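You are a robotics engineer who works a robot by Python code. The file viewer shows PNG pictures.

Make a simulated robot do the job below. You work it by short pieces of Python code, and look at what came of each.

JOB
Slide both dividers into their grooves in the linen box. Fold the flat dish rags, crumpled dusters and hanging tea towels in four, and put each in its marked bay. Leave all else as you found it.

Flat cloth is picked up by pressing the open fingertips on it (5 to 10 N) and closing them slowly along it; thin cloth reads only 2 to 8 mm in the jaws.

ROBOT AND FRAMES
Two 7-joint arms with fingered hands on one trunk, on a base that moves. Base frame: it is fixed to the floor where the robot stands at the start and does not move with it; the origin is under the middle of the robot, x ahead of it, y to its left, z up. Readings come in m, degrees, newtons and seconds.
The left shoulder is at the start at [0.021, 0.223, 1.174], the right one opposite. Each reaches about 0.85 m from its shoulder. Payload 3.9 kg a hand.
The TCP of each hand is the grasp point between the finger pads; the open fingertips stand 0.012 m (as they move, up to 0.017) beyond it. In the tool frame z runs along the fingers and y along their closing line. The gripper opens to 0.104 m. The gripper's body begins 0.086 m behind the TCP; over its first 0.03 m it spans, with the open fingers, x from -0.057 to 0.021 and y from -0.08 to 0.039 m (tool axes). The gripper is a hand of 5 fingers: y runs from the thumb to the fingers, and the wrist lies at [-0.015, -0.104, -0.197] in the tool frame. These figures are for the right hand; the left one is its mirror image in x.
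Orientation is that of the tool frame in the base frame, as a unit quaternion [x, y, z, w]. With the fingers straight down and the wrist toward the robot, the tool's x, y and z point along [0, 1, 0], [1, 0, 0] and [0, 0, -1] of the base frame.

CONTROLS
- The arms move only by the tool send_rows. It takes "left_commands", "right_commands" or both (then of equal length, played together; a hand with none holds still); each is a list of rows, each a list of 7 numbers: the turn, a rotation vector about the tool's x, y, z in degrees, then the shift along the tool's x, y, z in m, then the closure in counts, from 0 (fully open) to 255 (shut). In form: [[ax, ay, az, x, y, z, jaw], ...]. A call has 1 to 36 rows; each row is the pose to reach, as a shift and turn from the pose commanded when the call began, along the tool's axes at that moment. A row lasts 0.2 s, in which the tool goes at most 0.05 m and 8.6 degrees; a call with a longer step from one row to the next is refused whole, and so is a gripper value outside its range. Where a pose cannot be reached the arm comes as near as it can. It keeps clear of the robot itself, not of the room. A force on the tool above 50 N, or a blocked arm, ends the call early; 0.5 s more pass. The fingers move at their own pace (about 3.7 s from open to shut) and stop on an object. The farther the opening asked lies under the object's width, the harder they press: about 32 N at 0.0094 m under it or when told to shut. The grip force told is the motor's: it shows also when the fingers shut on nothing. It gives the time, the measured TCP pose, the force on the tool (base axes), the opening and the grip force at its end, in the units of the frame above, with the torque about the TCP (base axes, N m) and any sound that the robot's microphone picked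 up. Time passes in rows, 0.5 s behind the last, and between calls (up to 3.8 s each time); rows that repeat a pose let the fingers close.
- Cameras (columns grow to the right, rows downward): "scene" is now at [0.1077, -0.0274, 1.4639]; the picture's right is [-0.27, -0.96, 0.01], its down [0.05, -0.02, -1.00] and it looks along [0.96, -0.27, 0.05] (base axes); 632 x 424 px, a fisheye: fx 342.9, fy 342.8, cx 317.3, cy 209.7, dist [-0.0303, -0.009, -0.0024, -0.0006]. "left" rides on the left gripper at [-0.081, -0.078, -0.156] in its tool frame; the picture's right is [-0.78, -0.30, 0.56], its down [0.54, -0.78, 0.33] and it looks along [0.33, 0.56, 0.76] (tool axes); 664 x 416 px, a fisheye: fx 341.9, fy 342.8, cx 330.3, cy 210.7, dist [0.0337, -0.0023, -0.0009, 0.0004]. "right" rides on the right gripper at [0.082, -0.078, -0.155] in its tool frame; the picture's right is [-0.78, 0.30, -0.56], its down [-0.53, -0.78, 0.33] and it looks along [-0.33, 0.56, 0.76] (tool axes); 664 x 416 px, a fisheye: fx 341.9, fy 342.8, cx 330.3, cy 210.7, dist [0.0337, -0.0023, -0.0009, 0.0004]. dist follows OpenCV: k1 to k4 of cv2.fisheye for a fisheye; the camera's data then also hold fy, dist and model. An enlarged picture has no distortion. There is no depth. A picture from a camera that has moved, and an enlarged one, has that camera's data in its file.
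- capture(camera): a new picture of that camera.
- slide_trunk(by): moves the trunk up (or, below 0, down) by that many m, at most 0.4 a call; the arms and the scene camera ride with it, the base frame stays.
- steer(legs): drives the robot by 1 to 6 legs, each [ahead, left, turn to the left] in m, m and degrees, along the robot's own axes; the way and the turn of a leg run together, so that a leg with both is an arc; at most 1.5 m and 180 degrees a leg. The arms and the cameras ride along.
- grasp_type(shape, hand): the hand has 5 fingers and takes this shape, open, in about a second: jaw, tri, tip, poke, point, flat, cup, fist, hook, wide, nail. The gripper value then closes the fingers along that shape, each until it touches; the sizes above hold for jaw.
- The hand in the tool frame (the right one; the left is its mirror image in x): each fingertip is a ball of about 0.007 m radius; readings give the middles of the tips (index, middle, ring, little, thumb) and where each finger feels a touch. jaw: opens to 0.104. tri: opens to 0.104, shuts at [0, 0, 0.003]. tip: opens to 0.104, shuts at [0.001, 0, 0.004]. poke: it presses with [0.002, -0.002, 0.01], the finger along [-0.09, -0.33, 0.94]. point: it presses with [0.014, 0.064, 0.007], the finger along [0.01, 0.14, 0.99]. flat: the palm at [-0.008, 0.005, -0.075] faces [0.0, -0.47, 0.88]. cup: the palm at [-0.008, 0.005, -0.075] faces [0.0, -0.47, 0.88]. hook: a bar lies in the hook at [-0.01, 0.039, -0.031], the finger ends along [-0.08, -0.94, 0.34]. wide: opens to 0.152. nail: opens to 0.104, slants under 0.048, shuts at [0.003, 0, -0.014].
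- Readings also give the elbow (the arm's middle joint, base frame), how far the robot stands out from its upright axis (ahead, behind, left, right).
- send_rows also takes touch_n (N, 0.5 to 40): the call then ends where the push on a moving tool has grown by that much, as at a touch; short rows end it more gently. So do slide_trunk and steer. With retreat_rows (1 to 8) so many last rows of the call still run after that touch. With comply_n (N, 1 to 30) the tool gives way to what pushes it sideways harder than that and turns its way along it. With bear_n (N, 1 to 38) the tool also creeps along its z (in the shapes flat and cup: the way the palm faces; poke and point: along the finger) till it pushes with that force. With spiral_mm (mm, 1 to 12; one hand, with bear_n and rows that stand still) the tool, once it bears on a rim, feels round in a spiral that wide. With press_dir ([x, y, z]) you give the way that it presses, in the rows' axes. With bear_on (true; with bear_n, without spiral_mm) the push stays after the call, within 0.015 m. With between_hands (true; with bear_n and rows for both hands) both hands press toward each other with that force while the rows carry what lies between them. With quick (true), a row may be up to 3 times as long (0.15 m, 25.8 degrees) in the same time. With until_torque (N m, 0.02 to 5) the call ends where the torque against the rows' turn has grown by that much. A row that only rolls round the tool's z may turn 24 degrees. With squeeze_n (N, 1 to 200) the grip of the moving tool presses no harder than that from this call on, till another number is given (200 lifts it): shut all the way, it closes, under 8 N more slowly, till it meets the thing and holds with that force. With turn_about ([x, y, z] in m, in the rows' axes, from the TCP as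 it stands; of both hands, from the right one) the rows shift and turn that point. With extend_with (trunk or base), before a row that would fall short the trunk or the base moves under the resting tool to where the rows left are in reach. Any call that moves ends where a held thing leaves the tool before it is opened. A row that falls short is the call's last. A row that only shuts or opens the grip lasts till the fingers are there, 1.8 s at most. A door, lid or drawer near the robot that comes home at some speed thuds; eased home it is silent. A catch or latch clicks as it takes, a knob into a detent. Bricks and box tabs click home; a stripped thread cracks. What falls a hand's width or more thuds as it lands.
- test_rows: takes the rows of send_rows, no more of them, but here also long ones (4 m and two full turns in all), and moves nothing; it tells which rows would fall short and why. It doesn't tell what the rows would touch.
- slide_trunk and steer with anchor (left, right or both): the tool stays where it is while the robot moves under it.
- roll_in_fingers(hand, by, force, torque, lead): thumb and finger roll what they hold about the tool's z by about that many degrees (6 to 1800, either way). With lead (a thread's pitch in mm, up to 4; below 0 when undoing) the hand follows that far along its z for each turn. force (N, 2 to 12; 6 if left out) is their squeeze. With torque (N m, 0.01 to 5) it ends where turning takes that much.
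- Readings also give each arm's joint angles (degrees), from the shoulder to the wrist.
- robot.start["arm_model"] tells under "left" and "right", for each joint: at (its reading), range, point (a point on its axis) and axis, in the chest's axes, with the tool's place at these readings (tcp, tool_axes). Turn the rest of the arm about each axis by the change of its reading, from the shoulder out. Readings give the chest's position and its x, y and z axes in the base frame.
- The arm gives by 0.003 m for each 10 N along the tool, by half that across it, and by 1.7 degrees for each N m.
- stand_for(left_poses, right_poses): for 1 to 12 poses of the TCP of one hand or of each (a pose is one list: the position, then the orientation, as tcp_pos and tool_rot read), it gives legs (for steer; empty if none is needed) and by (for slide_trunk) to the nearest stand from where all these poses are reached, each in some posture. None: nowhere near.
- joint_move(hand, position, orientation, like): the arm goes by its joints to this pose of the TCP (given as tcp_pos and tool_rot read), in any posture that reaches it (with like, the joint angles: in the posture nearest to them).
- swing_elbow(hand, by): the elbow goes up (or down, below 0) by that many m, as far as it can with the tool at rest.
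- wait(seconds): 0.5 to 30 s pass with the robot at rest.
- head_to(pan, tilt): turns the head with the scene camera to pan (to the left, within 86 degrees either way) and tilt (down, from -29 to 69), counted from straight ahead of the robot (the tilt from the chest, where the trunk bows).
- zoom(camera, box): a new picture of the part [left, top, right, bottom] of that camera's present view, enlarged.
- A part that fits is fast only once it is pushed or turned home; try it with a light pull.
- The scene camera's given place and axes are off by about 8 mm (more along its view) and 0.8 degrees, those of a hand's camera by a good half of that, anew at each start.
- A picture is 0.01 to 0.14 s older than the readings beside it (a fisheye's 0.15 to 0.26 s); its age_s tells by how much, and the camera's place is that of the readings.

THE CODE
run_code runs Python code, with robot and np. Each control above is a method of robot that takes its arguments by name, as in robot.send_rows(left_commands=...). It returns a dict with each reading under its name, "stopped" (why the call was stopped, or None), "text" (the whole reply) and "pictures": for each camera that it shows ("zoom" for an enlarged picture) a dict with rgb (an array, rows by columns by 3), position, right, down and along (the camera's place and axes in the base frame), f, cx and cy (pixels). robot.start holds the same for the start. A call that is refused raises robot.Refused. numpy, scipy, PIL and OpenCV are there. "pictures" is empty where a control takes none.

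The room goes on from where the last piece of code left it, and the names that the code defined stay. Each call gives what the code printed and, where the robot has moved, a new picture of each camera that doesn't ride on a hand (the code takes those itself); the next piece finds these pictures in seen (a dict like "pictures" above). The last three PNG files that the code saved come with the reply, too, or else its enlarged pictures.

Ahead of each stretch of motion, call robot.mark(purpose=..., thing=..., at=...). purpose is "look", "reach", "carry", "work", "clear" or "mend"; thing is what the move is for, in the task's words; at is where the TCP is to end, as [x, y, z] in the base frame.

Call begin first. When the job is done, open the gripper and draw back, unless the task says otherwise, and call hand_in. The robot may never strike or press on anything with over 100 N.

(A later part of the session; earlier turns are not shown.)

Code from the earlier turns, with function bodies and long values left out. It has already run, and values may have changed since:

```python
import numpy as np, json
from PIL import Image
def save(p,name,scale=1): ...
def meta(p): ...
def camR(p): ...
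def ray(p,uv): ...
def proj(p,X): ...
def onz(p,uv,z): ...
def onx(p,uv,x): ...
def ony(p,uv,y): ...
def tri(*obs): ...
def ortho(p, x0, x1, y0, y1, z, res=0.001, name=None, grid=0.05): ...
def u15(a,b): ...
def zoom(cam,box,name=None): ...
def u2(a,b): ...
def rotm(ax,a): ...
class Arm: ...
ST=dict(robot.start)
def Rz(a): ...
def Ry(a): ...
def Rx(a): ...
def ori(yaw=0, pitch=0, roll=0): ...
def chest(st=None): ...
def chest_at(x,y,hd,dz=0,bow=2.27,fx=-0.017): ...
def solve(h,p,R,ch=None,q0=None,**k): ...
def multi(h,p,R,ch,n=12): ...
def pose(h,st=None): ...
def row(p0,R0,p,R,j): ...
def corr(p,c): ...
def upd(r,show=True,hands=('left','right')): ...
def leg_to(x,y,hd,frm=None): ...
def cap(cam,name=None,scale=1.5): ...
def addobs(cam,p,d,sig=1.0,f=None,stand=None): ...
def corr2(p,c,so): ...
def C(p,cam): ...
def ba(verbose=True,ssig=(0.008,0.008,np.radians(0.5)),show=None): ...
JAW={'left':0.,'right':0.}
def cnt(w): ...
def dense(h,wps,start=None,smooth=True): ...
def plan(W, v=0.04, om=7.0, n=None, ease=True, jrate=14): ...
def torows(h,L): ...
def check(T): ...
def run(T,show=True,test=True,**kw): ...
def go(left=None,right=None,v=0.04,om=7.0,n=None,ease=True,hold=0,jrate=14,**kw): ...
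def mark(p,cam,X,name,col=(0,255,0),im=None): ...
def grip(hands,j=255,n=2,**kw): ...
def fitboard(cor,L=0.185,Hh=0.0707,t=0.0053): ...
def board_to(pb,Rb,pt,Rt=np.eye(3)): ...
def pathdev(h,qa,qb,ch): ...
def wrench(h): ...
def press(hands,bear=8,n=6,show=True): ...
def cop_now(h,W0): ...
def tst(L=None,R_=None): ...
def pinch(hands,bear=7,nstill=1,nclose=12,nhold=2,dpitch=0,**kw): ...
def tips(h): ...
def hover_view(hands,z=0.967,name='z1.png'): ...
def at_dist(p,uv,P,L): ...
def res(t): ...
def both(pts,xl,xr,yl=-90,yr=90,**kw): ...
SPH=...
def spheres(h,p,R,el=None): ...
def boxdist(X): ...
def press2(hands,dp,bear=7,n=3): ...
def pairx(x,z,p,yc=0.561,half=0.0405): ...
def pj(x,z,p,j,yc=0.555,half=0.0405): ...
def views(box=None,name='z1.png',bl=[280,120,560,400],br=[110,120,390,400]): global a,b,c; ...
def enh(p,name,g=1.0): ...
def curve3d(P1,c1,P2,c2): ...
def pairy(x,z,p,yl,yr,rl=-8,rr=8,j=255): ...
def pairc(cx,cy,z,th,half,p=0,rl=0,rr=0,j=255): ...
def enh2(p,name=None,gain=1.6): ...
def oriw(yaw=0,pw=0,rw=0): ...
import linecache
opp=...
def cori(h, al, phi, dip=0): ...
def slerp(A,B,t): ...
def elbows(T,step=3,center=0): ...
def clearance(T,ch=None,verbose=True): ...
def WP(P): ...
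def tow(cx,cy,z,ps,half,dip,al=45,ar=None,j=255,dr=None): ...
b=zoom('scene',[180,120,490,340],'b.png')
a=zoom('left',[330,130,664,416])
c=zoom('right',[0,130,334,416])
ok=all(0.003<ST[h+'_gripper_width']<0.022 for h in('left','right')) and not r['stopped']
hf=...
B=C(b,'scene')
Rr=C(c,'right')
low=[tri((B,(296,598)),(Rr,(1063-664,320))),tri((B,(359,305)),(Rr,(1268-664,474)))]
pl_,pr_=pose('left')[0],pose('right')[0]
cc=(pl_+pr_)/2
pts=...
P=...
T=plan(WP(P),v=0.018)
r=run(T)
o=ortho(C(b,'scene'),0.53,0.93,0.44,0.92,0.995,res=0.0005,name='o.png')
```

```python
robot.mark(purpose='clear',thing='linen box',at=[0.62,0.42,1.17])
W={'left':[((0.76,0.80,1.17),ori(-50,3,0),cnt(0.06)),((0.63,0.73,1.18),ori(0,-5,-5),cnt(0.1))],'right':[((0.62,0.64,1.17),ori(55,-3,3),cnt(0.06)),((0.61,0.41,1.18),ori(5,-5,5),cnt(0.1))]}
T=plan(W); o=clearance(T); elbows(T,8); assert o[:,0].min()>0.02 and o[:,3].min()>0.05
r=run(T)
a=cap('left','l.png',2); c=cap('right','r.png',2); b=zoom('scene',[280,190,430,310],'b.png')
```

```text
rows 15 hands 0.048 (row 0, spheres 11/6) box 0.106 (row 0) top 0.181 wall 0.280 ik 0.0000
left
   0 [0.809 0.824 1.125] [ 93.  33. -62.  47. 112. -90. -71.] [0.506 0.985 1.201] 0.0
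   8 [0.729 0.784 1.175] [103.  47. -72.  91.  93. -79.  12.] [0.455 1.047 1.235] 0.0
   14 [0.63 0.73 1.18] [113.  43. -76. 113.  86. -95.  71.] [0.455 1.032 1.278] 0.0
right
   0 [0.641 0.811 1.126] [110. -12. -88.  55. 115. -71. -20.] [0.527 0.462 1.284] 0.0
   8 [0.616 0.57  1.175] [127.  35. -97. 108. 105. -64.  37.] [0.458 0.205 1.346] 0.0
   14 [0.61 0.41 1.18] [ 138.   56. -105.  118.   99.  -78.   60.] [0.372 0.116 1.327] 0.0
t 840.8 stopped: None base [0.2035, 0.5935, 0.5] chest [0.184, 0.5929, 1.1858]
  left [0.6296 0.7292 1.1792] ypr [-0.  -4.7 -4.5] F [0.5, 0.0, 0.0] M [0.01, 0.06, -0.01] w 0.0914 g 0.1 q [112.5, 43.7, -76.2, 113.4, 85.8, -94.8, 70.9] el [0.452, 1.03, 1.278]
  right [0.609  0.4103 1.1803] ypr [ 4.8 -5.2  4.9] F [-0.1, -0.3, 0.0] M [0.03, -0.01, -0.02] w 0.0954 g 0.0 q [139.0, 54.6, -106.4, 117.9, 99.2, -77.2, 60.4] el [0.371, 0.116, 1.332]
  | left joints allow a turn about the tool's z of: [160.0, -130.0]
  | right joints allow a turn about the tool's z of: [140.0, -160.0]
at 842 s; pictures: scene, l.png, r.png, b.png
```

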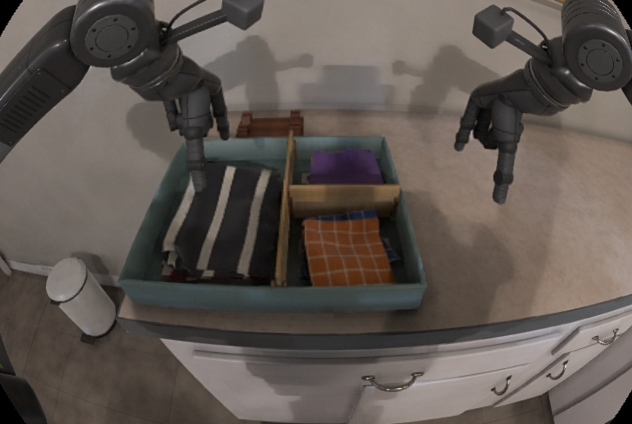

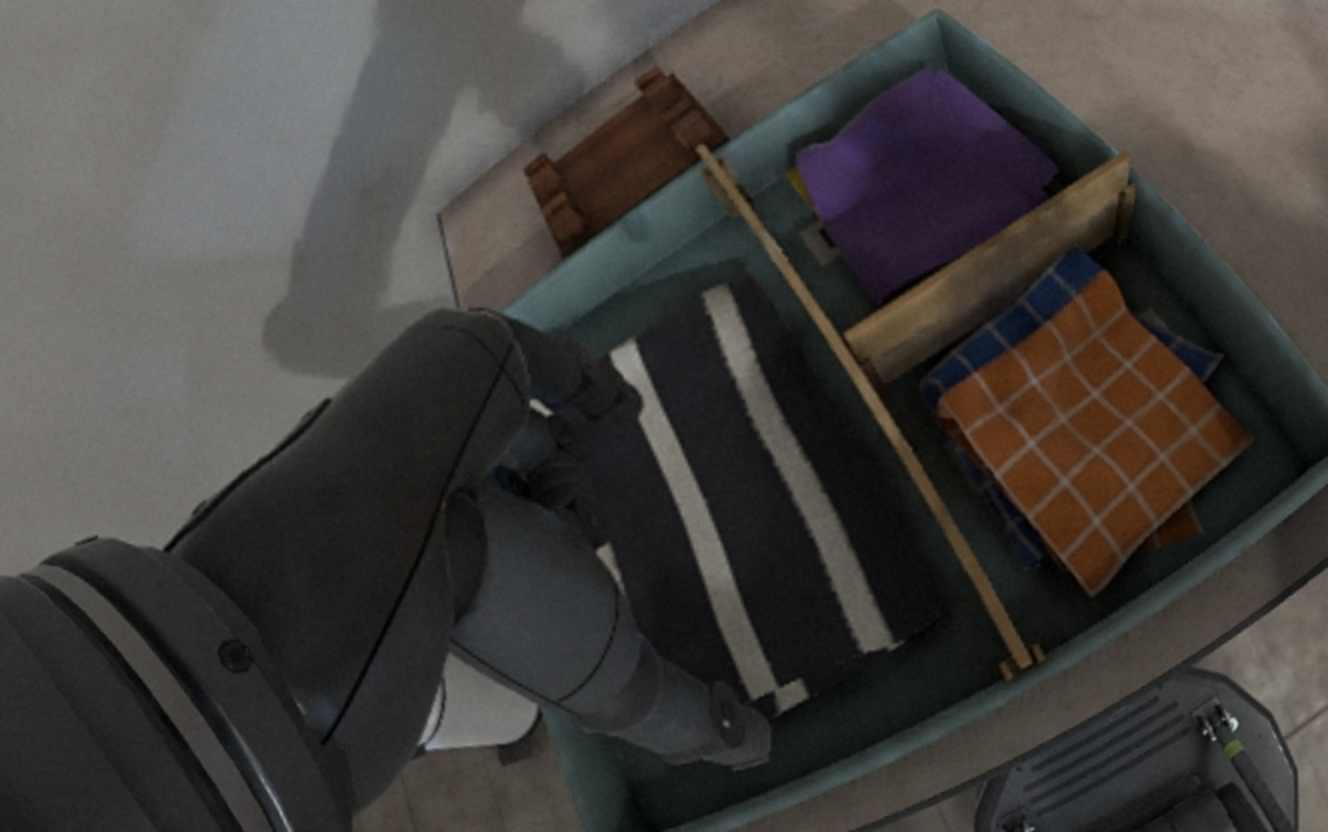

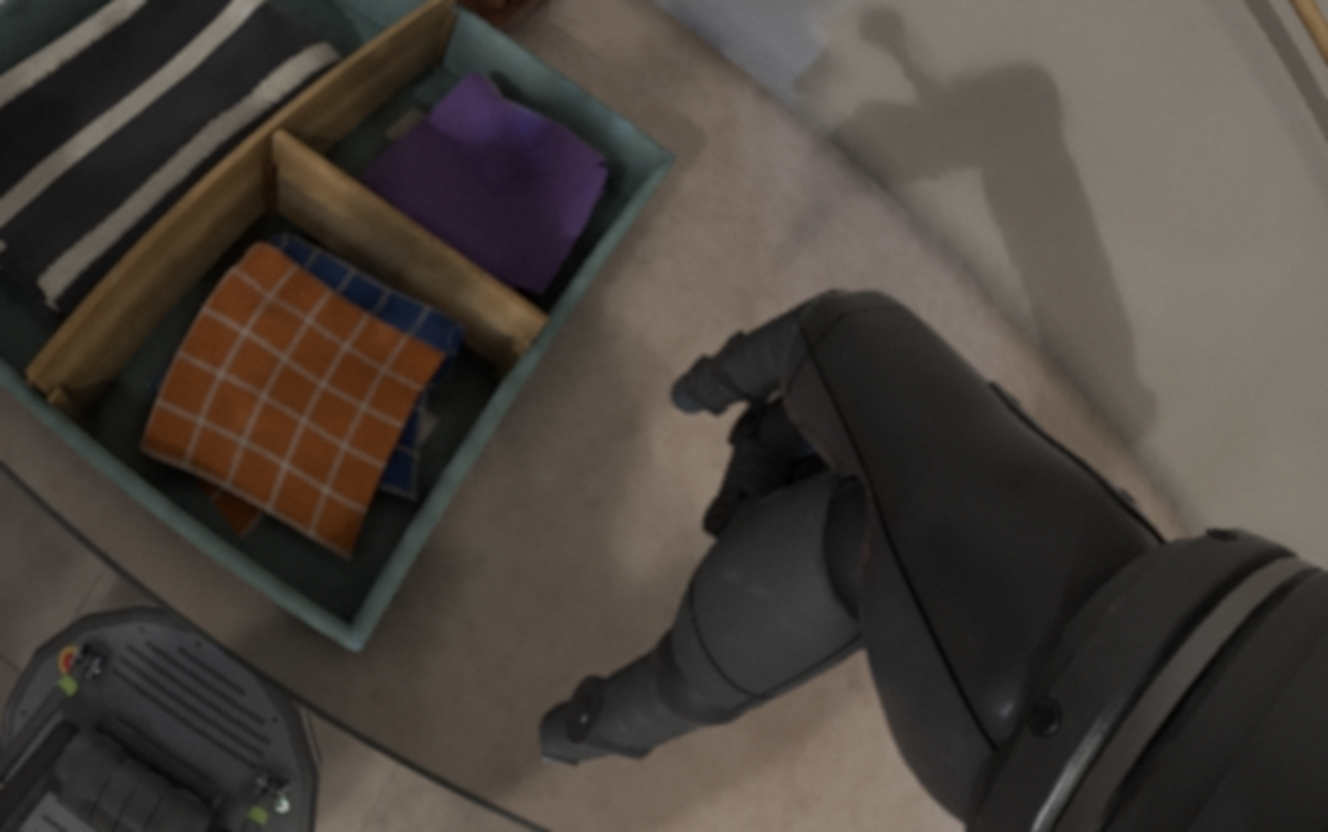

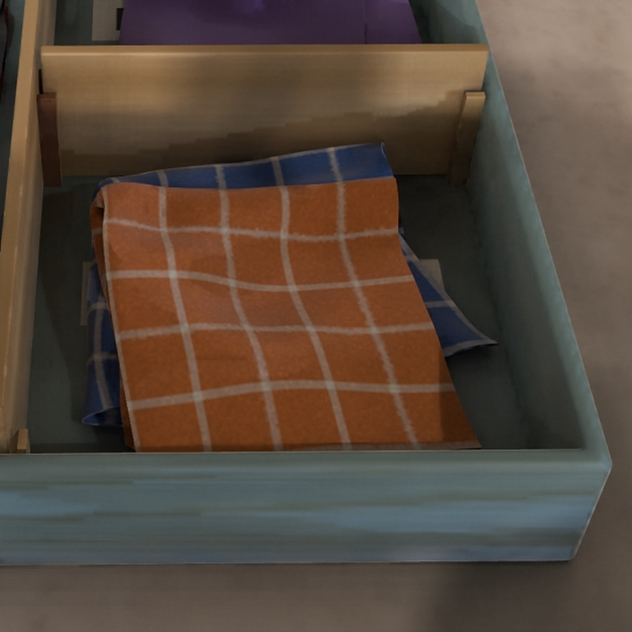

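```python
a=zoom('left',[445,110,645,310]); c=zoom('right',[55,100,245,290])
Image.fromarray(np.hstack([enh(a,None),enh(c,None)])).save('z1.png')
o1=ortho(C(a,'left'),0.54,0.74,0.45,0.67,0.982,res=0.00033,name='o.png',grid=0.02);o2=ortho(C(c,'right'),0.54,0.74,0.45,0.67,0.982,res=0.00033,name='o2.png',grid=0.02)
Image.fromarray(np.hstack([np.array(Image.open('o.png')),np.array(Image.open('o2.png'))])).save('o.png')
```

```text
at 844 s; pictures: z1.png, o2.png, o.png
```

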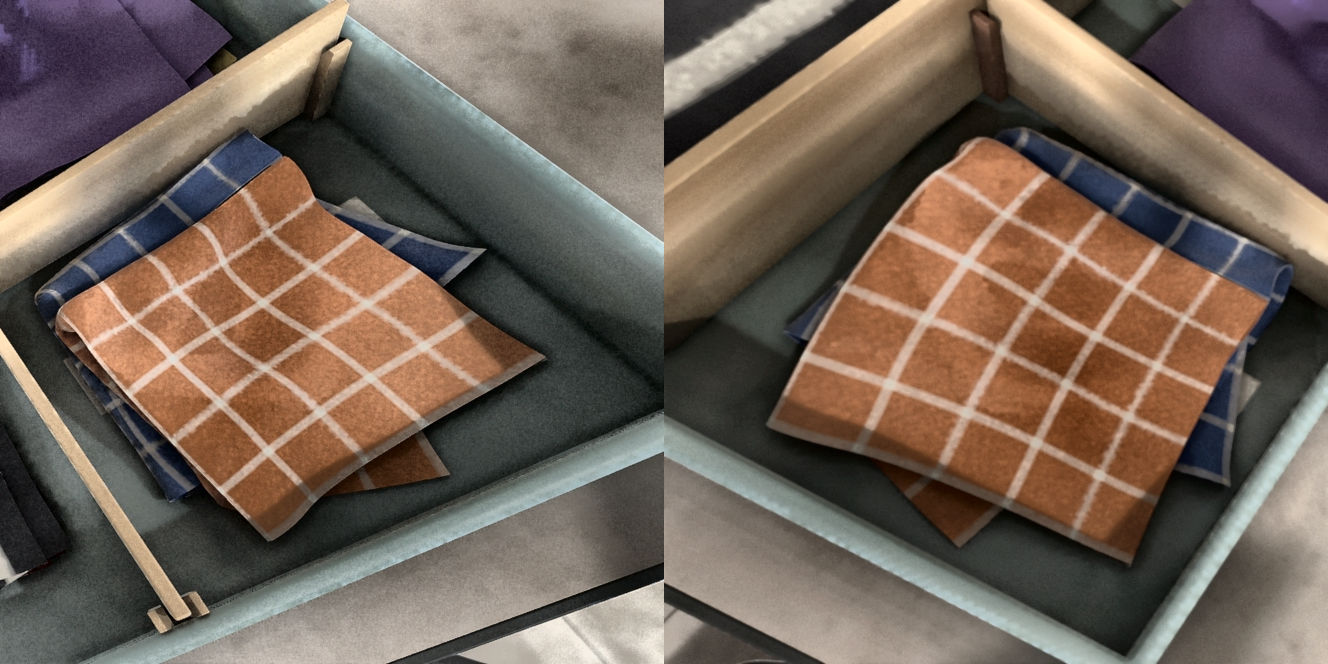

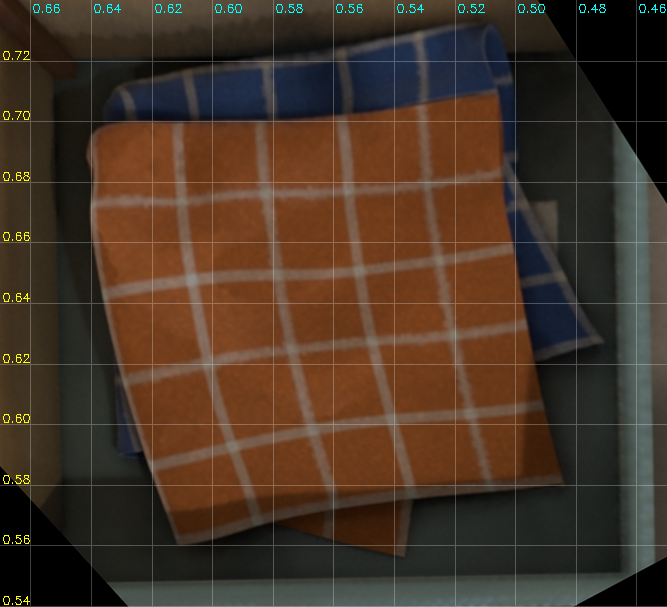

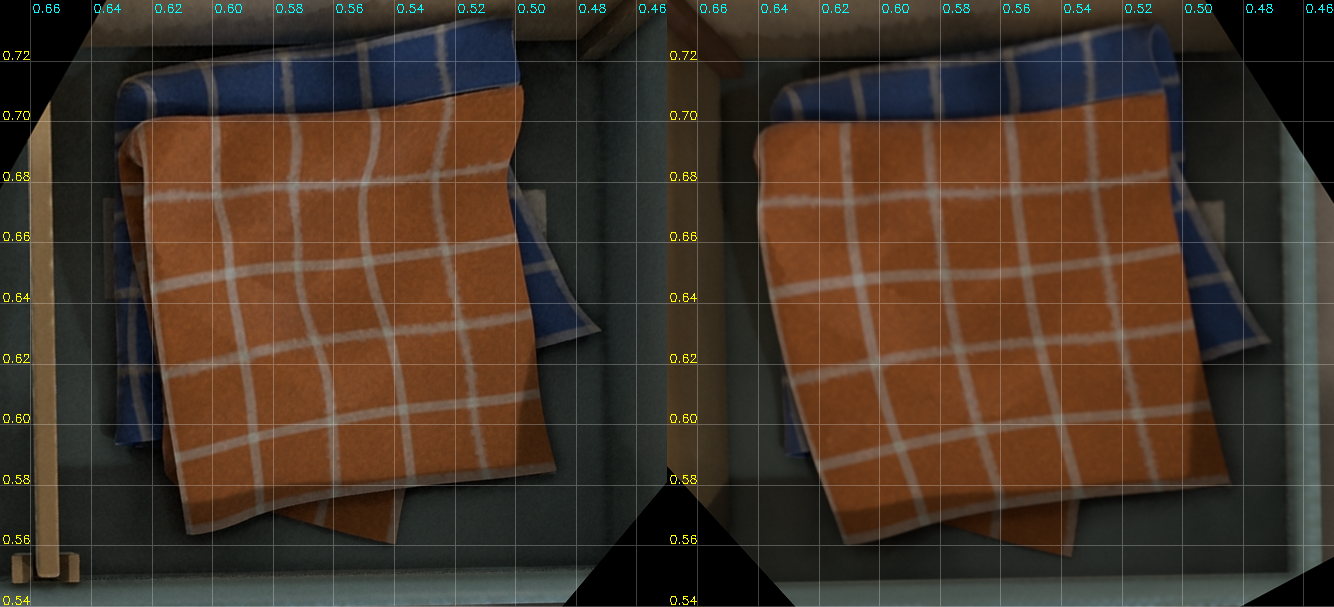

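```python
A=C(a,'left');Rr=C(c,'right')
prs={'C1':((545,357),(1131,563)),'K':((450,475),(960,547)),'M1':((268,541),(769,427)),'blue corner':((486,250),(1229,486)),
'g11':((421,347),(1100,475)),'g12':((366,302),(1131,417)),'g21':((370,380),(1030,444)),'g22':((318,339),(1066,383)),'g31':((320,413),(960,413)),'g41':((268,453),(890,383)),
'g13':((316,268),(1157,366)),'g14':((268,228),(1184,319)),'far right':((287,158),(1272,298)),'g24':((221,263),(1128,285)),'g34':((176,288),(1072,250)),'blue far right':((245,130),(1290,265))}
for k,(u,v) in prs.items(): print(k,tri((A,u),(Rr,(v[0]-664,v[1]))))
print(SPH)
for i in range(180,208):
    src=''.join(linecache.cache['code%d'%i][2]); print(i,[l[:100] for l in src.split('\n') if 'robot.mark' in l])
```

```text
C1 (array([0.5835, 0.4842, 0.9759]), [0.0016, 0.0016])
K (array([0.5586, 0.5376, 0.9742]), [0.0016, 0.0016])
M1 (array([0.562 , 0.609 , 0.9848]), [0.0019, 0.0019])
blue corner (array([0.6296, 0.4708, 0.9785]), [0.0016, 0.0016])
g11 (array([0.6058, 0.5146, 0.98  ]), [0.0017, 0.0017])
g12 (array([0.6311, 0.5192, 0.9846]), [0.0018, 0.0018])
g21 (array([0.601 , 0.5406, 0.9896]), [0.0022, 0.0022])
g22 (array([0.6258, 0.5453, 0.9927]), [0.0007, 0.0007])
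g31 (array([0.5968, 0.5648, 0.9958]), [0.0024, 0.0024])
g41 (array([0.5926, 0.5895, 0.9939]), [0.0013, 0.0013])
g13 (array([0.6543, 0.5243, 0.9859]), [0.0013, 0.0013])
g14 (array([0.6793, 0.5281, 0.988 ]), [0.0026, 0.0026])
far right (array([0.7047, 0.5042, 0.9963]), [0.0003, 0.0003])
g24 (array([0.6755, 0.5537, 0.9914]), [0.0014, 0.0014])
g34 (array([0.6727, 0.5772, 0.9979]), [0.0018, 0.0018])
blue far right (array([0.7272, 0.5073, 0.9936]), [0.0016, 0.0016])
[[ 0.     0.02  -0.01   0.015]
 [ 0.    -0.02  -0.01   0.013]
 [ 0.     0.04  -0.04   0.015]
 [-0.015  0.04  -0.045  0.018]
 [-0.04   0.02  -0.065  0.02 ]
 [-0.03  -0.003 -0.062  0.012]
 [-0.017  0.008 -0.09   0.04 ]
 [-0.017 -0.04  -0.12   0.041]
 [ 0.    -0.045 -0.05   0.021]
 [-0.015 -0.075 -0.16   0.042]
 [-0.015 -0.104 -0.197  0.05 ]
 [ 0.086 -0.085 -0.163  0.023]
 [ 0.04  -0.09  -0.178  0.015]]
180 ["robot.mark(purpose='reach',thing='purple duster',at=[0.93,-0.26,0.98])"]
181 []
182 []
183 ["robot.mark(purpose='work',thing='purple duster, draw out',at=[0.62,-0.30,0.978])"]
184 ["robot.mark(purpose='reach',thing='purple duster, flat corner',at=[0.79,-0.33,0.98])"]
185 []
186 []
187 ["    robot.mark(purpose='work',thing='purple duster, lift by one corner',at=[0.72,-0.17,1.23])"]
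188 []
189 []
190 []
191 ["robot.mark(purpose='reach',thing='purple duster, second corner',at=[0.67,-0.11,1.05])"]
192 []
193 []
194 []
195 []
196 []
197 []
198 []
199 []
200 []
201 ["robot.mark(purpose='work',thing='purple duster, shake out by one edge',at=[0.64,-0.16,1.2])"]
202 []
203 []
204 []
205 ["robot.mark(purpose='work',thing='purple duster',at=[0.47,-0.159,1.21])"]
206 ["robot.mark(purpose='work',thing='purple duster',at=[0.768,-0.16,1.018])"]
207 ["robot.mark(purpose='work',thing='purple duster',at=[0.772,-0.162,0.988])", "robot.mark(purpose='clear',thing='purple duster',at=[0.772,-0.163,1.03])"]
at 844 s; pictures: none, as the robot has not moved
```

```python
ch=chest_at(0.2,0.28,0,dz=0.008)
def margins(p,R,w):
    ti=np.array(p)+R@np.array([0,w/2+0.0075,0.004]); tt=np.array(p)+R@np.array([0,-w/2-0.0075,0.003]); return ti,tt
for yaw,roll,p in[(-45,-20,(0.607,0.520)),(-35,-20,(0.609,0.516)),(-35,-25,(0.609,0.515)),(-25,-25,(0.612,0.513)),(-25,-30,(0.611,0.512)),(-55,-25,(0.603,0.521))]:
    R=ori(yaw,0,roll); P3=np.array([*p,0.988]); q,e,a_,el=solve('left',P3,R,ch,center=0); X=spheres('left',P3,R,el)
    ti,tt=margins(P3,R,0.03)
    print(yaw,roll,p,'box',[round(boxdist(X[i:i+1]),3) for i in range(9)],'low',(X[2:9,2]-X[2:9,3]).min().round(3),'index',ti.round(3),'thumb',tt.round(3),np.round(q))
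# where the box walls are now
print(tri((A,(180,612)),(Rr,(664-664+5,440))))
o1=ortho(C(cap('left'),'left'),0.52,0.76,0.42,0.68,1.026,res=0.0004,name='o.png',grid=0.02);o2=ortho(C(cap('right'),'right'),0.52,0.76,0.42,0.68,1.026,res=0.0004,name='o2.png',grid=0.02)
Image.fromarray(np.hstack([np.array(Image.open('o.png')),np.array(Image.open('o2.png'))])).save('o.png')
```

```text
-45 -20 (0.607, 0.52) box [np.float64(0.027), np.float64(0.029), np.float64(0.02), np.float64(0.029), np.float64(0.046), np.float64(0.075), np.float64(0.046), np.float64(0.043), np.float64(0.014)] low 1.007 index [0.622 0.503 0.984] thumb [0.59  0.535 0.985] [ 79.  73. -77. 109. 112. -58. -10.]
-35 -20 (0.609, 0.516) box [np.float64(0.026), np.float64(0.029), np.float64(0.023), np.float64(0.033), np.float64(0.049), np.float64(0.07), np.float64(0.05), np.float64(0.045), np.float64(0.009)] low 1.007 index [0.627 0.502 0.984] thumb [0.59  0.528 0.985] [ 80.  76. -79. 114. 104. -53.   4.]
-35 -25 (0.609, 0.515) box [np.float64(0.026), np.float64(0.029), np.float64(0.025), np.float64(0.035), np.float64(0.047), np.float64(0.072), np.float64(0.045), np.float64(0.037), np.float64(0.011)] low 1.004 index [0.626 0.501 0.984] thumb [0.59  0.527 0.985] [ 78.  75. -78. 111. 111. -53.   1.]
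-25 -25 (0.612, 0.513) box [np.float64(0.027), np.float64(0.03), np.float64(0.03), np.float64(0.042), np.float64(0.052), np.float64(0.067), np.float64(0.049), np.float64(0.039), np.float64(0.007)] low 1.004 index [0.632 0.502 0.984] thumb [0.591 0.521 0.985] [ 79.  78. -79. 117. 101. -48.  16.]
-25 -30 (0.611, 0.512) box [np.float64(0.027), np.float64(0.029), np.float64(0.032), np.float64(0.043), np.float64(0.051), np.float64(0.067), np.float64(0.047), np.float64(0.029), np.float64(0.007)] low 1.001 index [0.631 0.501 0.985] thumb [0.59  0.52  0.985] [ 77.  78. -79. 114. 108. -46.  12.]
-55 -25 (0.603, 0.521) box [np.float64(0.026), np.float64(0.029), np.float64(0.017), np.float64(0.023), np.float64(0.042), np.float64(0.072), np.float64(0.04), np.float64(0.037), np.float64(0.021)] low 1.004 index [0.615 0.502 0.984] thumb [0.589 0.539 0.985] [ 77.  69. -75. 101. 122. -67. -22.]
(array([0.5469, 0.6537, 0.9199]), [0.0037, 0.0037])
at 847 s; pictures: o2.png, o.png
```

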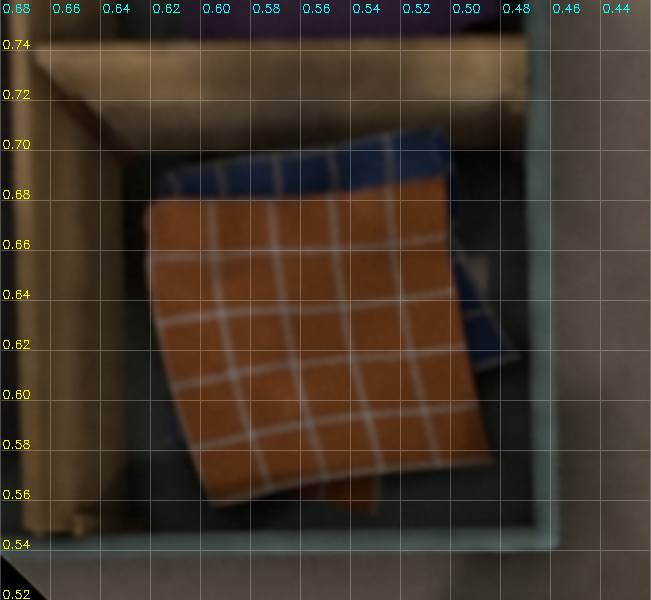

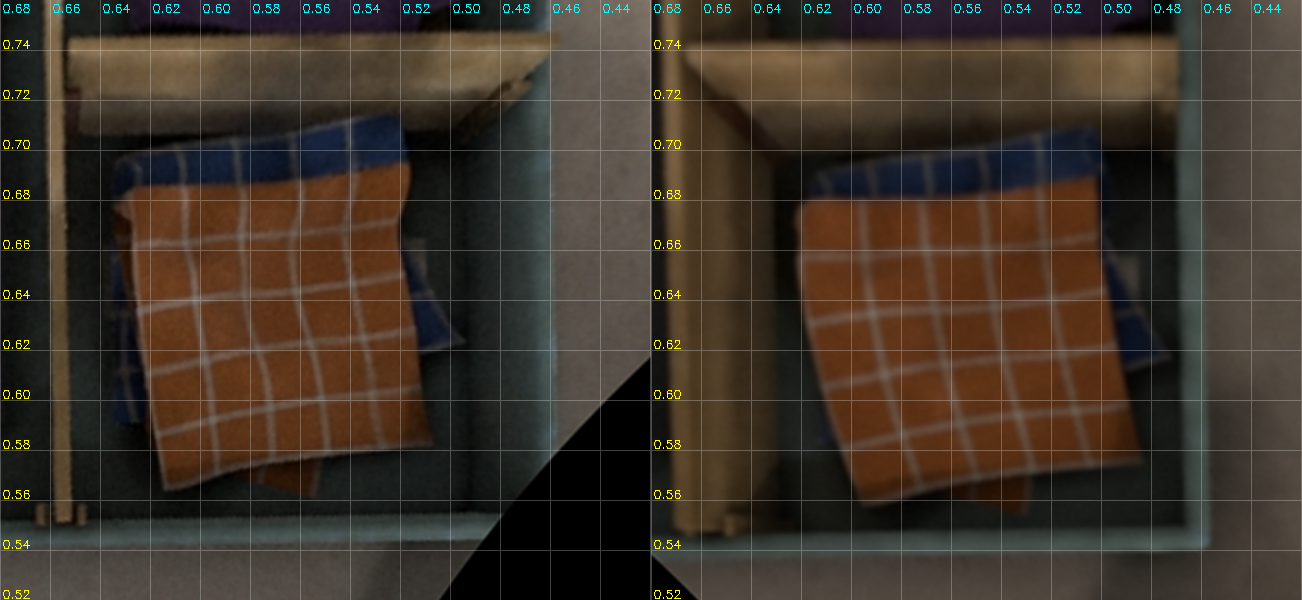

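```python
robot.mark(purpose='mend',thing='orange dish rag, take out to refold',at=[0.61,0.517,0.987])
r=upd(robot.steer(legs=[leg_to(0.2,0.28,0)]))
j=cnt(0.03); RL=ori(-35,0,-22)
Lw=[((0.612,0.50,1.10),ori(-28,0,-18),cnt(0.045)),((0.6085,0.514,1.04),RL,j),((0.6085,0.5145,1.0),RL,j)]
T=plan({'left':Lw},v=0.03,jrate=16); o=clearance(T); elbows(T,8); assert o[:,3].min()>0.008
r=run(T)
a=zoom('left',[230,130,480,380]); A=C(a,'left')
p,R=pose('left'); X=[]
for t in tips('left')[[0,4]]:
    d=R[:,2]; X.append(t+d*(0.9835-t[2])/d[2]-[0,0,0.005])
im=mark(a,'left',np.array(X),None); Image.fromarray(im).save('a.png'); print(np.round(X,4))
```

```text
t 849.5 stopped: None base [0.2042, 0.2769, -0.3] chest [0.1797, 0.2765, 1.1858]
  left [0.6275 0.407  1.1787] ypr [-0.8 -4.7 -4.8] F [0.3, -0.2, 0.1] M [0.03, 0.05, -0.01] w 0.0914 g 0.0 q [112.3, 43.8, -76.1, 113.5, 85.8, -94.6, 70.8] el [0.454, 0.712, 1.277]
  right [0.602  0.0883 1.1799] ypr [ 4.  -5.1  5. ] F [-0.1, -0.3, 0.1] M [0.02, -0.01, -0.02] w 0.0954 g 0.0 q [139.0, 54.5, -106.4, 117.9, 99.2, -77.1, 60.4] el [0.36, -0.202, 1.332]
rows 14 hands 0.147 (row 0, spheres 11/11) box 0.015 (row 13) top 0.054 wall 0.451 ik 0.0000
left
   0 [0.627 0.413 1.178] [112.  46. -76. 114.  86. -93.  69.] [0.449 0.719 1.272] 0.0
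   8 [0.613 0.496 1.107] [ 93.  72. -71. 117. 101. -68.  26.] [0.343 0.804 1.195] 0.0
   13 [0.608 0.514 1.   ] [ 79.  76. -77. 113. 107. -54.   3.] [0.32  0.812 1.168] 0.0
t 853.5 stopped: None base [0.2043, 0.2769, -0.3] chest [0.1793, 0.2784, 1.1856]
  left [0.6084 0.5159 1.0003] ypr [-35.    0.3 -22. ] F [0.2, -0.2, 0.1] M [0.03, 0.02, -0.02] w 0.032 g 0.1 q [78.7, 76.0, -76.2, 113.0, 107.6, -54.2, 3.2] el [0.319, 0.813, 1.167]
  | left joints allow a turn about the tool's z of: [170.0, -190.0]
[[0.6225 0.4973 0.9785]
 [0.5858 0.5234 0.9785]]
at 854 s; pictures: scene, a.png
```

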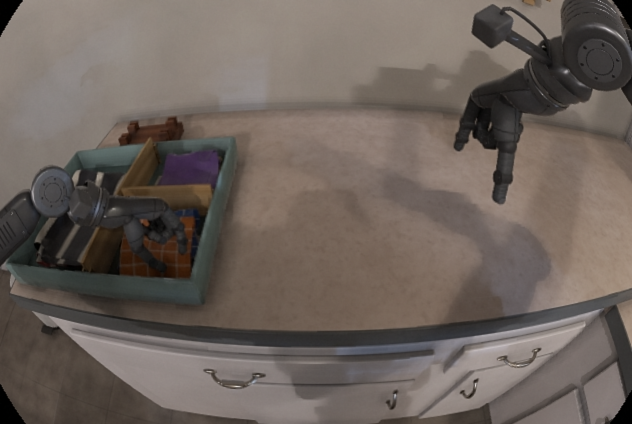

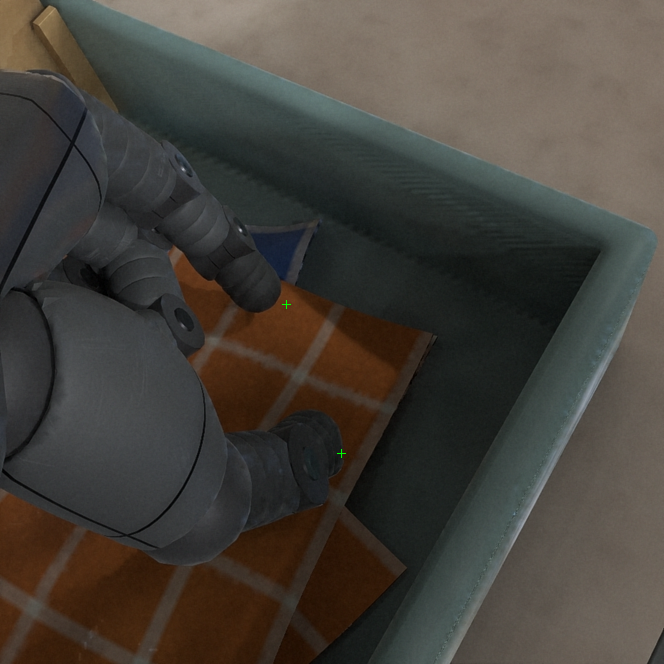

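```python
a=zoom('left',[320,200,410,330]); enh(a,'a.png')
```

```text
at 854 s; pictures: a.png
```

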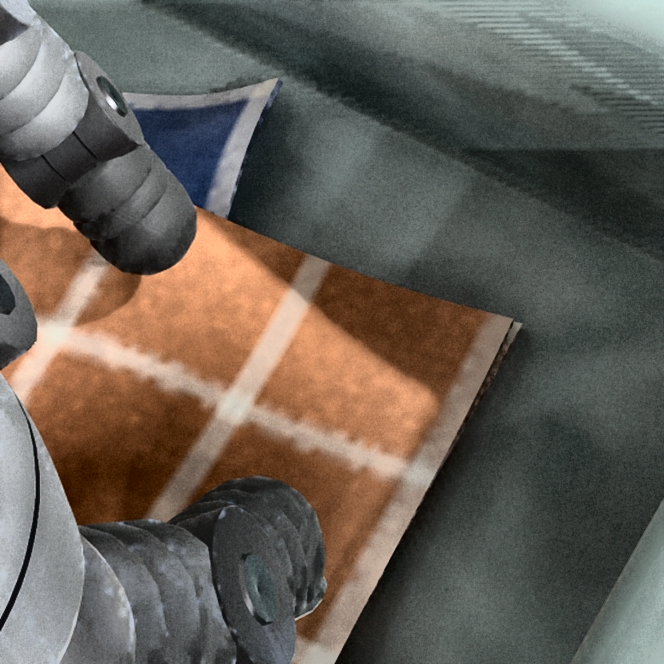

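```python
RL=ori(-45,0,-22)
r=go(left=[((0.6085,0.520,0.993),RL)],v=0.01,n=3)
W0={'left':wrench('left')}
press2(['left'],{'left':0},bear=6,n=6)
a=zoom('left',[260,160,440,340]); enh(a,'a.png')
```

```text
t 855.2 stopped: None base [0.2043, 0.2769, -0.3] chest [0.1794, 0.2784, 1.1856]
  left [0.6086 0.5198 0.9921] ypr [-44.8  -0.2 -22. ] F [0.2, -0.3, 0.2] M [0.04, 0.02, -0.02] w 0.032 g 0.2 q [77.2, 72.8, -75.1, 107.2, 114.2, -59.7, -10.6] el [0.335, 0.807, 1.161]
  | left joints allow a turn about the tool's z of: [150.0, -200.0]
t 857.0 stopped: None base [0.2043, 0.2769, -0.3] chest [0.179, 0.2782, 1.1856]
  left [0.6069 0.5171 0.9878] ypr [-44.7  -0.1 -21.8] F [0.8, 0.3, 4.3] M [0.04, 0.03, -0.05] w 0.0229 g 0.8 q [76.6, 72.9, -75.3, 107.8, 113.6, -58.8, -10.3] el [0.334, 0.807, 1.16]
  | left_mean force: [0.78, 0.32, 3.07]
  | right_mean force: [0.09, -0.22, 0.03]
  | left joints allow a turn about the tool's z of: [150.0, -200.0]
left F [0.6 0.6 4.1] cop [-0.0016 -0.0017]
at 857 s; pictures: scene, a.png
```

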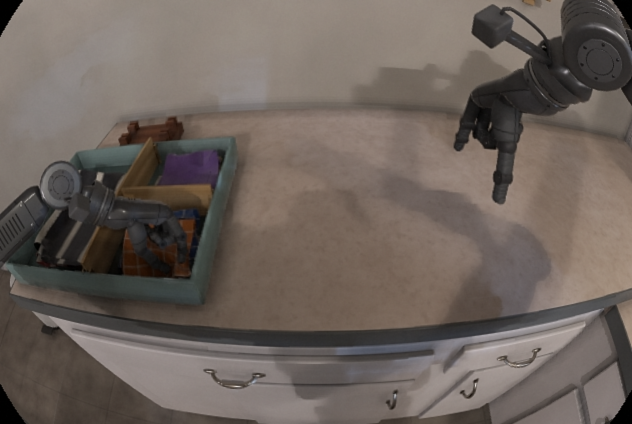

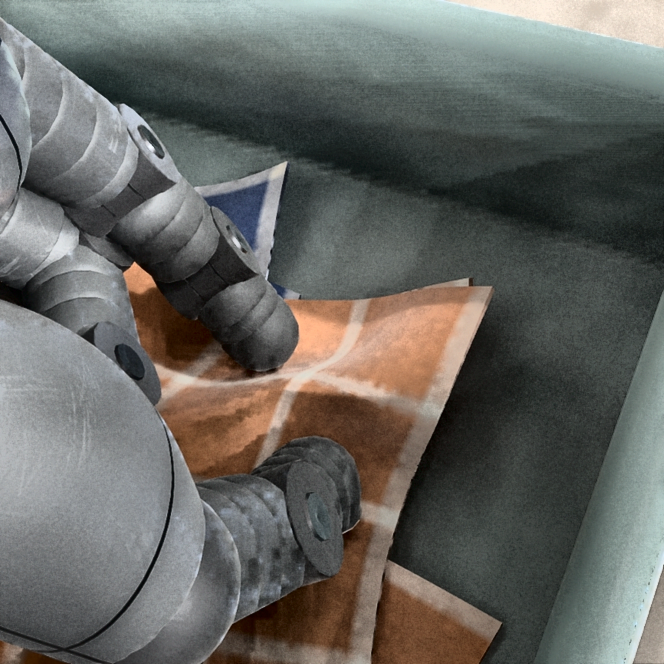

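```python
JAW['left']=cnt(0.022)
r=pinch(['left'],bear=6,nstill=1,nclose=6,nhold=2,dpitch=0,squeeze_n=12)
if 0.002<ST['left_gripper_width']<0.022:
    p,R=pose('left')
    r=go(left=[(p+[0.004,0.004,0.025],R),(p+[0.015,0.012,0.075],R)],v=0.02)
a=zoom('left',[230,130,480,380]); enh(a,'a.png'); b=zoom('scene',[100,170,230,300],'b.png'); c=cap('right','r.png',1.5)
```

```text
t 859.7 stopped: None base [0.2043, 0.2769, -0.3] chest [0.1786, 0.2783, 1.1856]
  left [0.6065 0.5174 0.9866] ypr [-44.7  -0.1 -21.8] F [-0.5, 0.9, 6.5] M [0.04, 0.07, -0.05] w 0.01 g 12.4 q [76.4, 72.9, -75.3, 107.7, 113.6, -58.7, -10.4] el [0.334, 0.807, 1.159]
  | left_mean force: [0.03, 0.81, 5.82]
  | right_mean force: [0.11, -0.22, 0.04]
  | left joints allow a turn about the tool's z of: [150.0, -200.0]
left tips [-0.0019, 0.0078, 0.0019] [-0.0009, -0.007, 0.0016]
t 861.3 stopped: None base [0.2043, 0.2769, -0.3] chest [0.1795, 0.2784, 1.1856]
  left [0.6215 0.5293 1.0592] ypr [-44.8  -0.3 -21.9] F [0.3, -0.2, 0.0] M [0.03, 0.02, -0.04] w 0.0097 g 12.1 q [83.2, 70.7, -69.8, 102.8, 116.7, -69.8, -7.4] el [0.348, 0.803, 1.173]
  | left joints allow a turn about the tool's z of: [90.0, -200.0]
at 862 s; pictures: scene, a.png, b.png, r.png
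```

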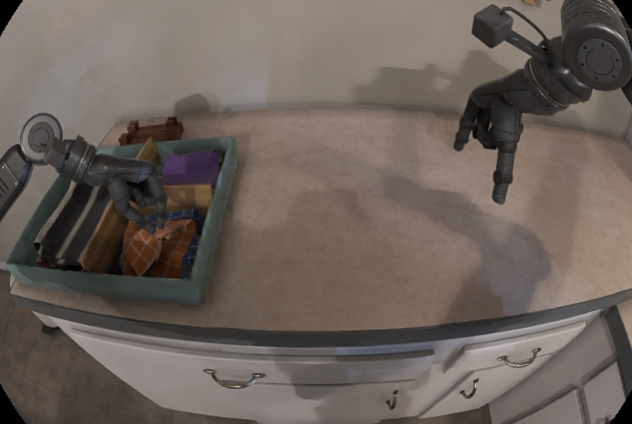

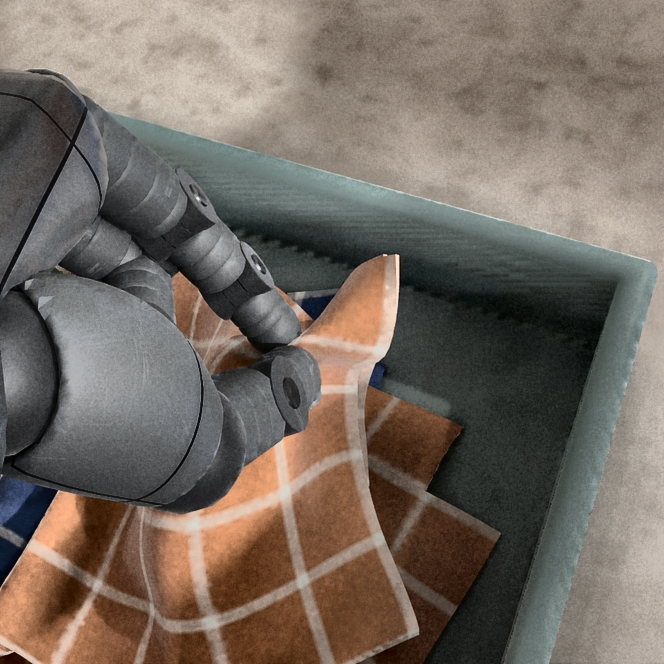

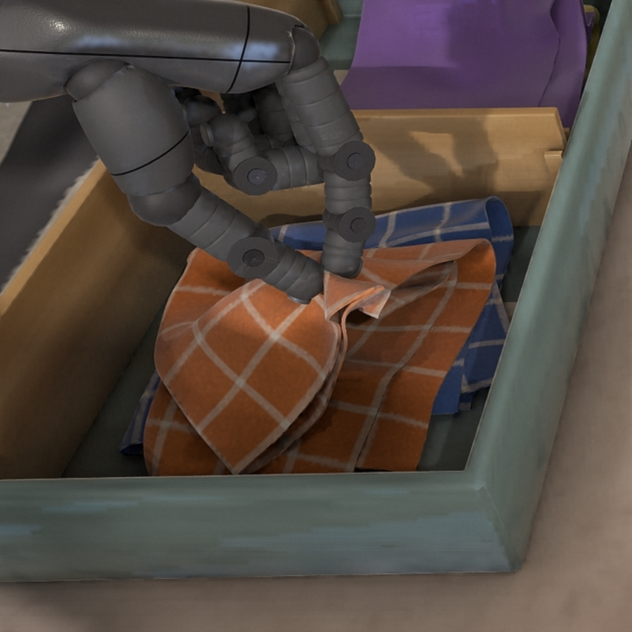

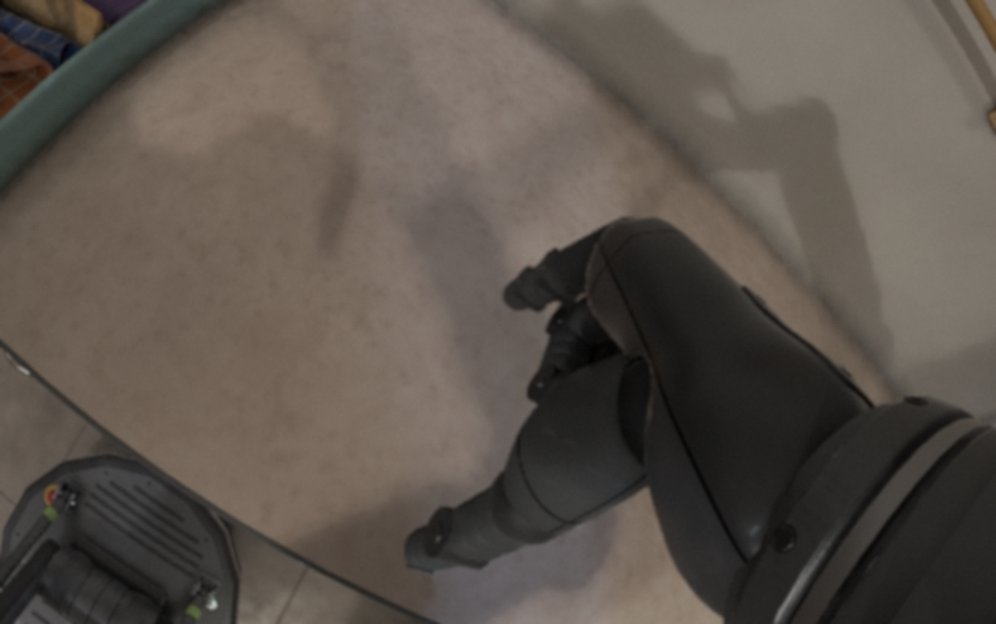

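```python
robot.mark(purpose='mend',thing='orange dish rag, open the skewed fold',at=[0.64,0.28,1.26])
Lw=[((0.655,0.545,1.15),ori(-45,0,-18),255),((0.655,0.53,1.25),ori(-42,4,-14),255),((0.645,0.42,1.285),ori(-36,6,-10),255),((0.64,0.30,1.265),ori(-30,6,-10),255)]
T=plan({'left':Lw},v=0.028); o=clearance(T); assert o[:,0].min()>0.02
T['left']+=[T['left'][-1]]*2
r=run(T)
a=zoom('left',[260,130,560,400]); c=zoom('right',[0,0,330,300]); Image.fromarray(np.hstack([enh(a,None),enh(c,None)])).save('z1.png'); b=zoom('scene',[220,40,420,300],'b.png')
```

```text
rows 18 hands 0.117 (row 17, spheres 11/11) box 0.062 (row 0) top 0.124 wall 0.408 ik 0.0000
t 866.7 stopped: None base [0.2043, 0.2769, -0.3] chest [0.1799, 0.2772, 1.1851]
  left [0.6392 0.3002 1.2658] ypr [-30.2   6.2 -10.2] F [0.0, 0.0, -0.1] M [0.0, -0.01, 0.0] w 0.0097 g 11.9 q [116.2, 33.6, -72.0, 100.2, 94.1, -77.9, 46.5] el [0.477, 0.664, 1.307]
  | left_mean force: [0.11, -0.13, -0.12]
  | right_mean force: [0.08, -0.31, 0.12]
  | left joints allow a turn about the tool's z of: [120.0, -130.0]
at 867 s; pictures: scene, z1.png, b.png
```

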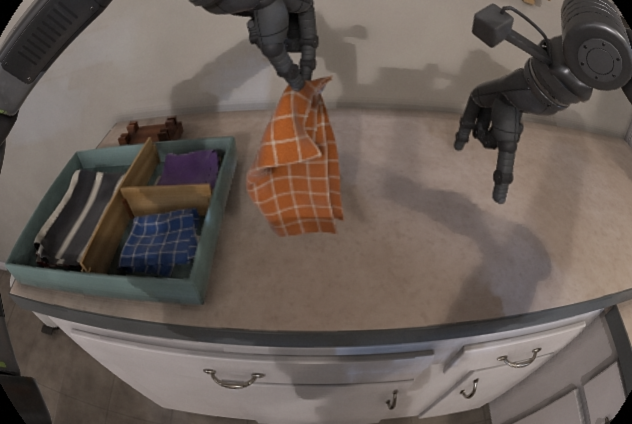

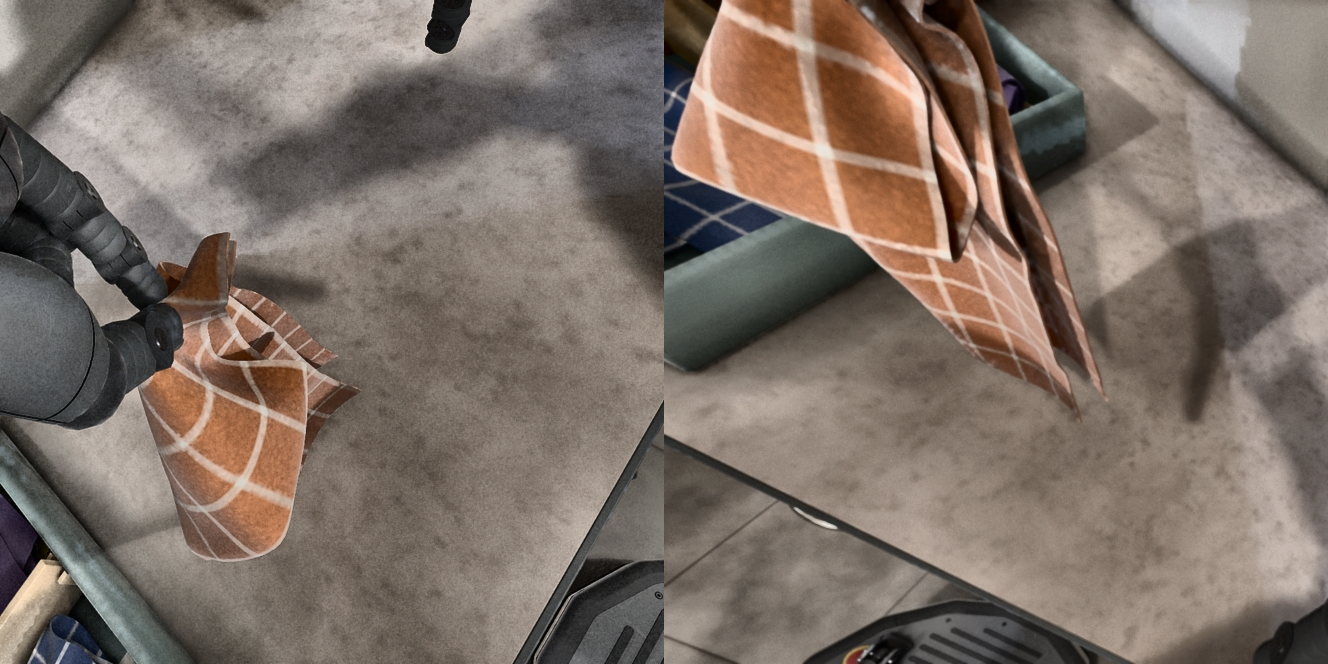

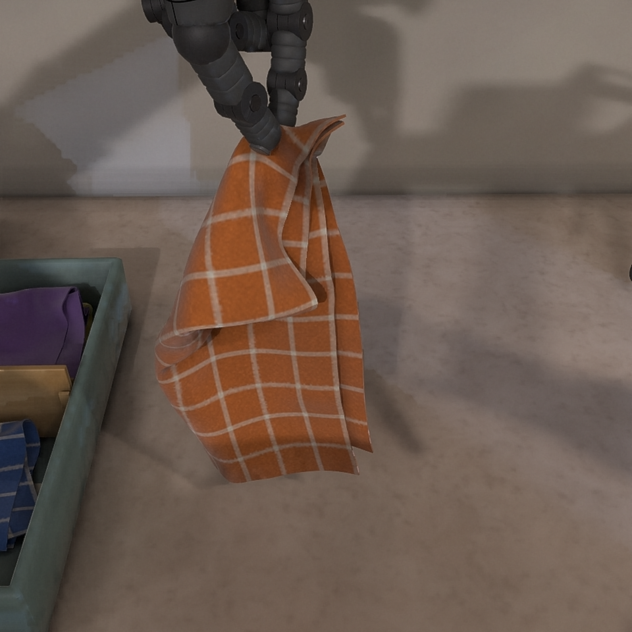

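```python
a=zoom('left',[260,130,560,400]); c=zoom('right',[0,0,330,300]); b=zoom('scene',[220,40,420,300])
Image.fromarray(np.hstack([enh(a,None),enh(c,None)])).save('z1.png'); enh(b,'b.png')
B=C(b,'scene');A=C(a,'left');Rr=C(c,'right')
print('M1',tri((B,(318,303)),(Rr,(952-664,260)),(A,(305,362))))
print('tube+1',tri((B,(272,313)),(Rr,(848-664,236))))
print('g11',tri((B,(266,266)),(Rr,(825-664,152))))
print('edge+1',tri((B,(290,260)),(Rr,(936-664,180))))
print('tube+2',tri((B,(218,324)),(Rr,(727-664,193))))
print('C3',tri((B,(359,472)),(Rr,(1082-664,421)),(A,(360,390))),'C4',tri((B,(373,451)),(Rr,(1108-664,400)),(A,(338,358))))
print('inner edge',curve3d(B,[(325,250),(329,290),(333,330),(340,390)],Rr,[(965-664,30),(985-664,100),(995-664,200),(1025-664,265),(1050-664,345)]))
print('M2',tri((B,(229,483)),(Rr,(975-664,358))))
```

```text
M1 (array([0.6134, 0.2762, 1.1845]), [0.0002, 0.0031, 0.003])
tube+1 (array([0.5951, 0.2977, 1.1893]), [0.0024, 0.0024])
g11 (array([0.6045, 0.301 , 1.2113]), [0.0009, 0.0009])
edge+1 (array([0.626 , 0.29  , 1.2011]), [0.0011, 0.0011])
tube+2 (array([0.5848, 0.3232, 1.1903]), [0.0024, 0.0024])
C3 (array([0.6337, 0.25  , 1.0321]), [0.0023, 0.0025, 0.0031]) C4 (array([0.6544, 0.2421, 1.0356]), [0.0045, 0.0025, 0.0021])
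inner edge [([0.6323, 0.2726, 1.204], 0.0001), ([0.6343, 0.2703, 1.1785], 0.0), ([0.6346, 0.2677, 1.1517], 0.0), ([0.6339, 0.2642, 1.1093], 0.002)]
M2 (array([0.6343, 0.3349, 1.0209]), [0.0026, 0.0026])
at 870 s; pictures: z1.png, b.png
```

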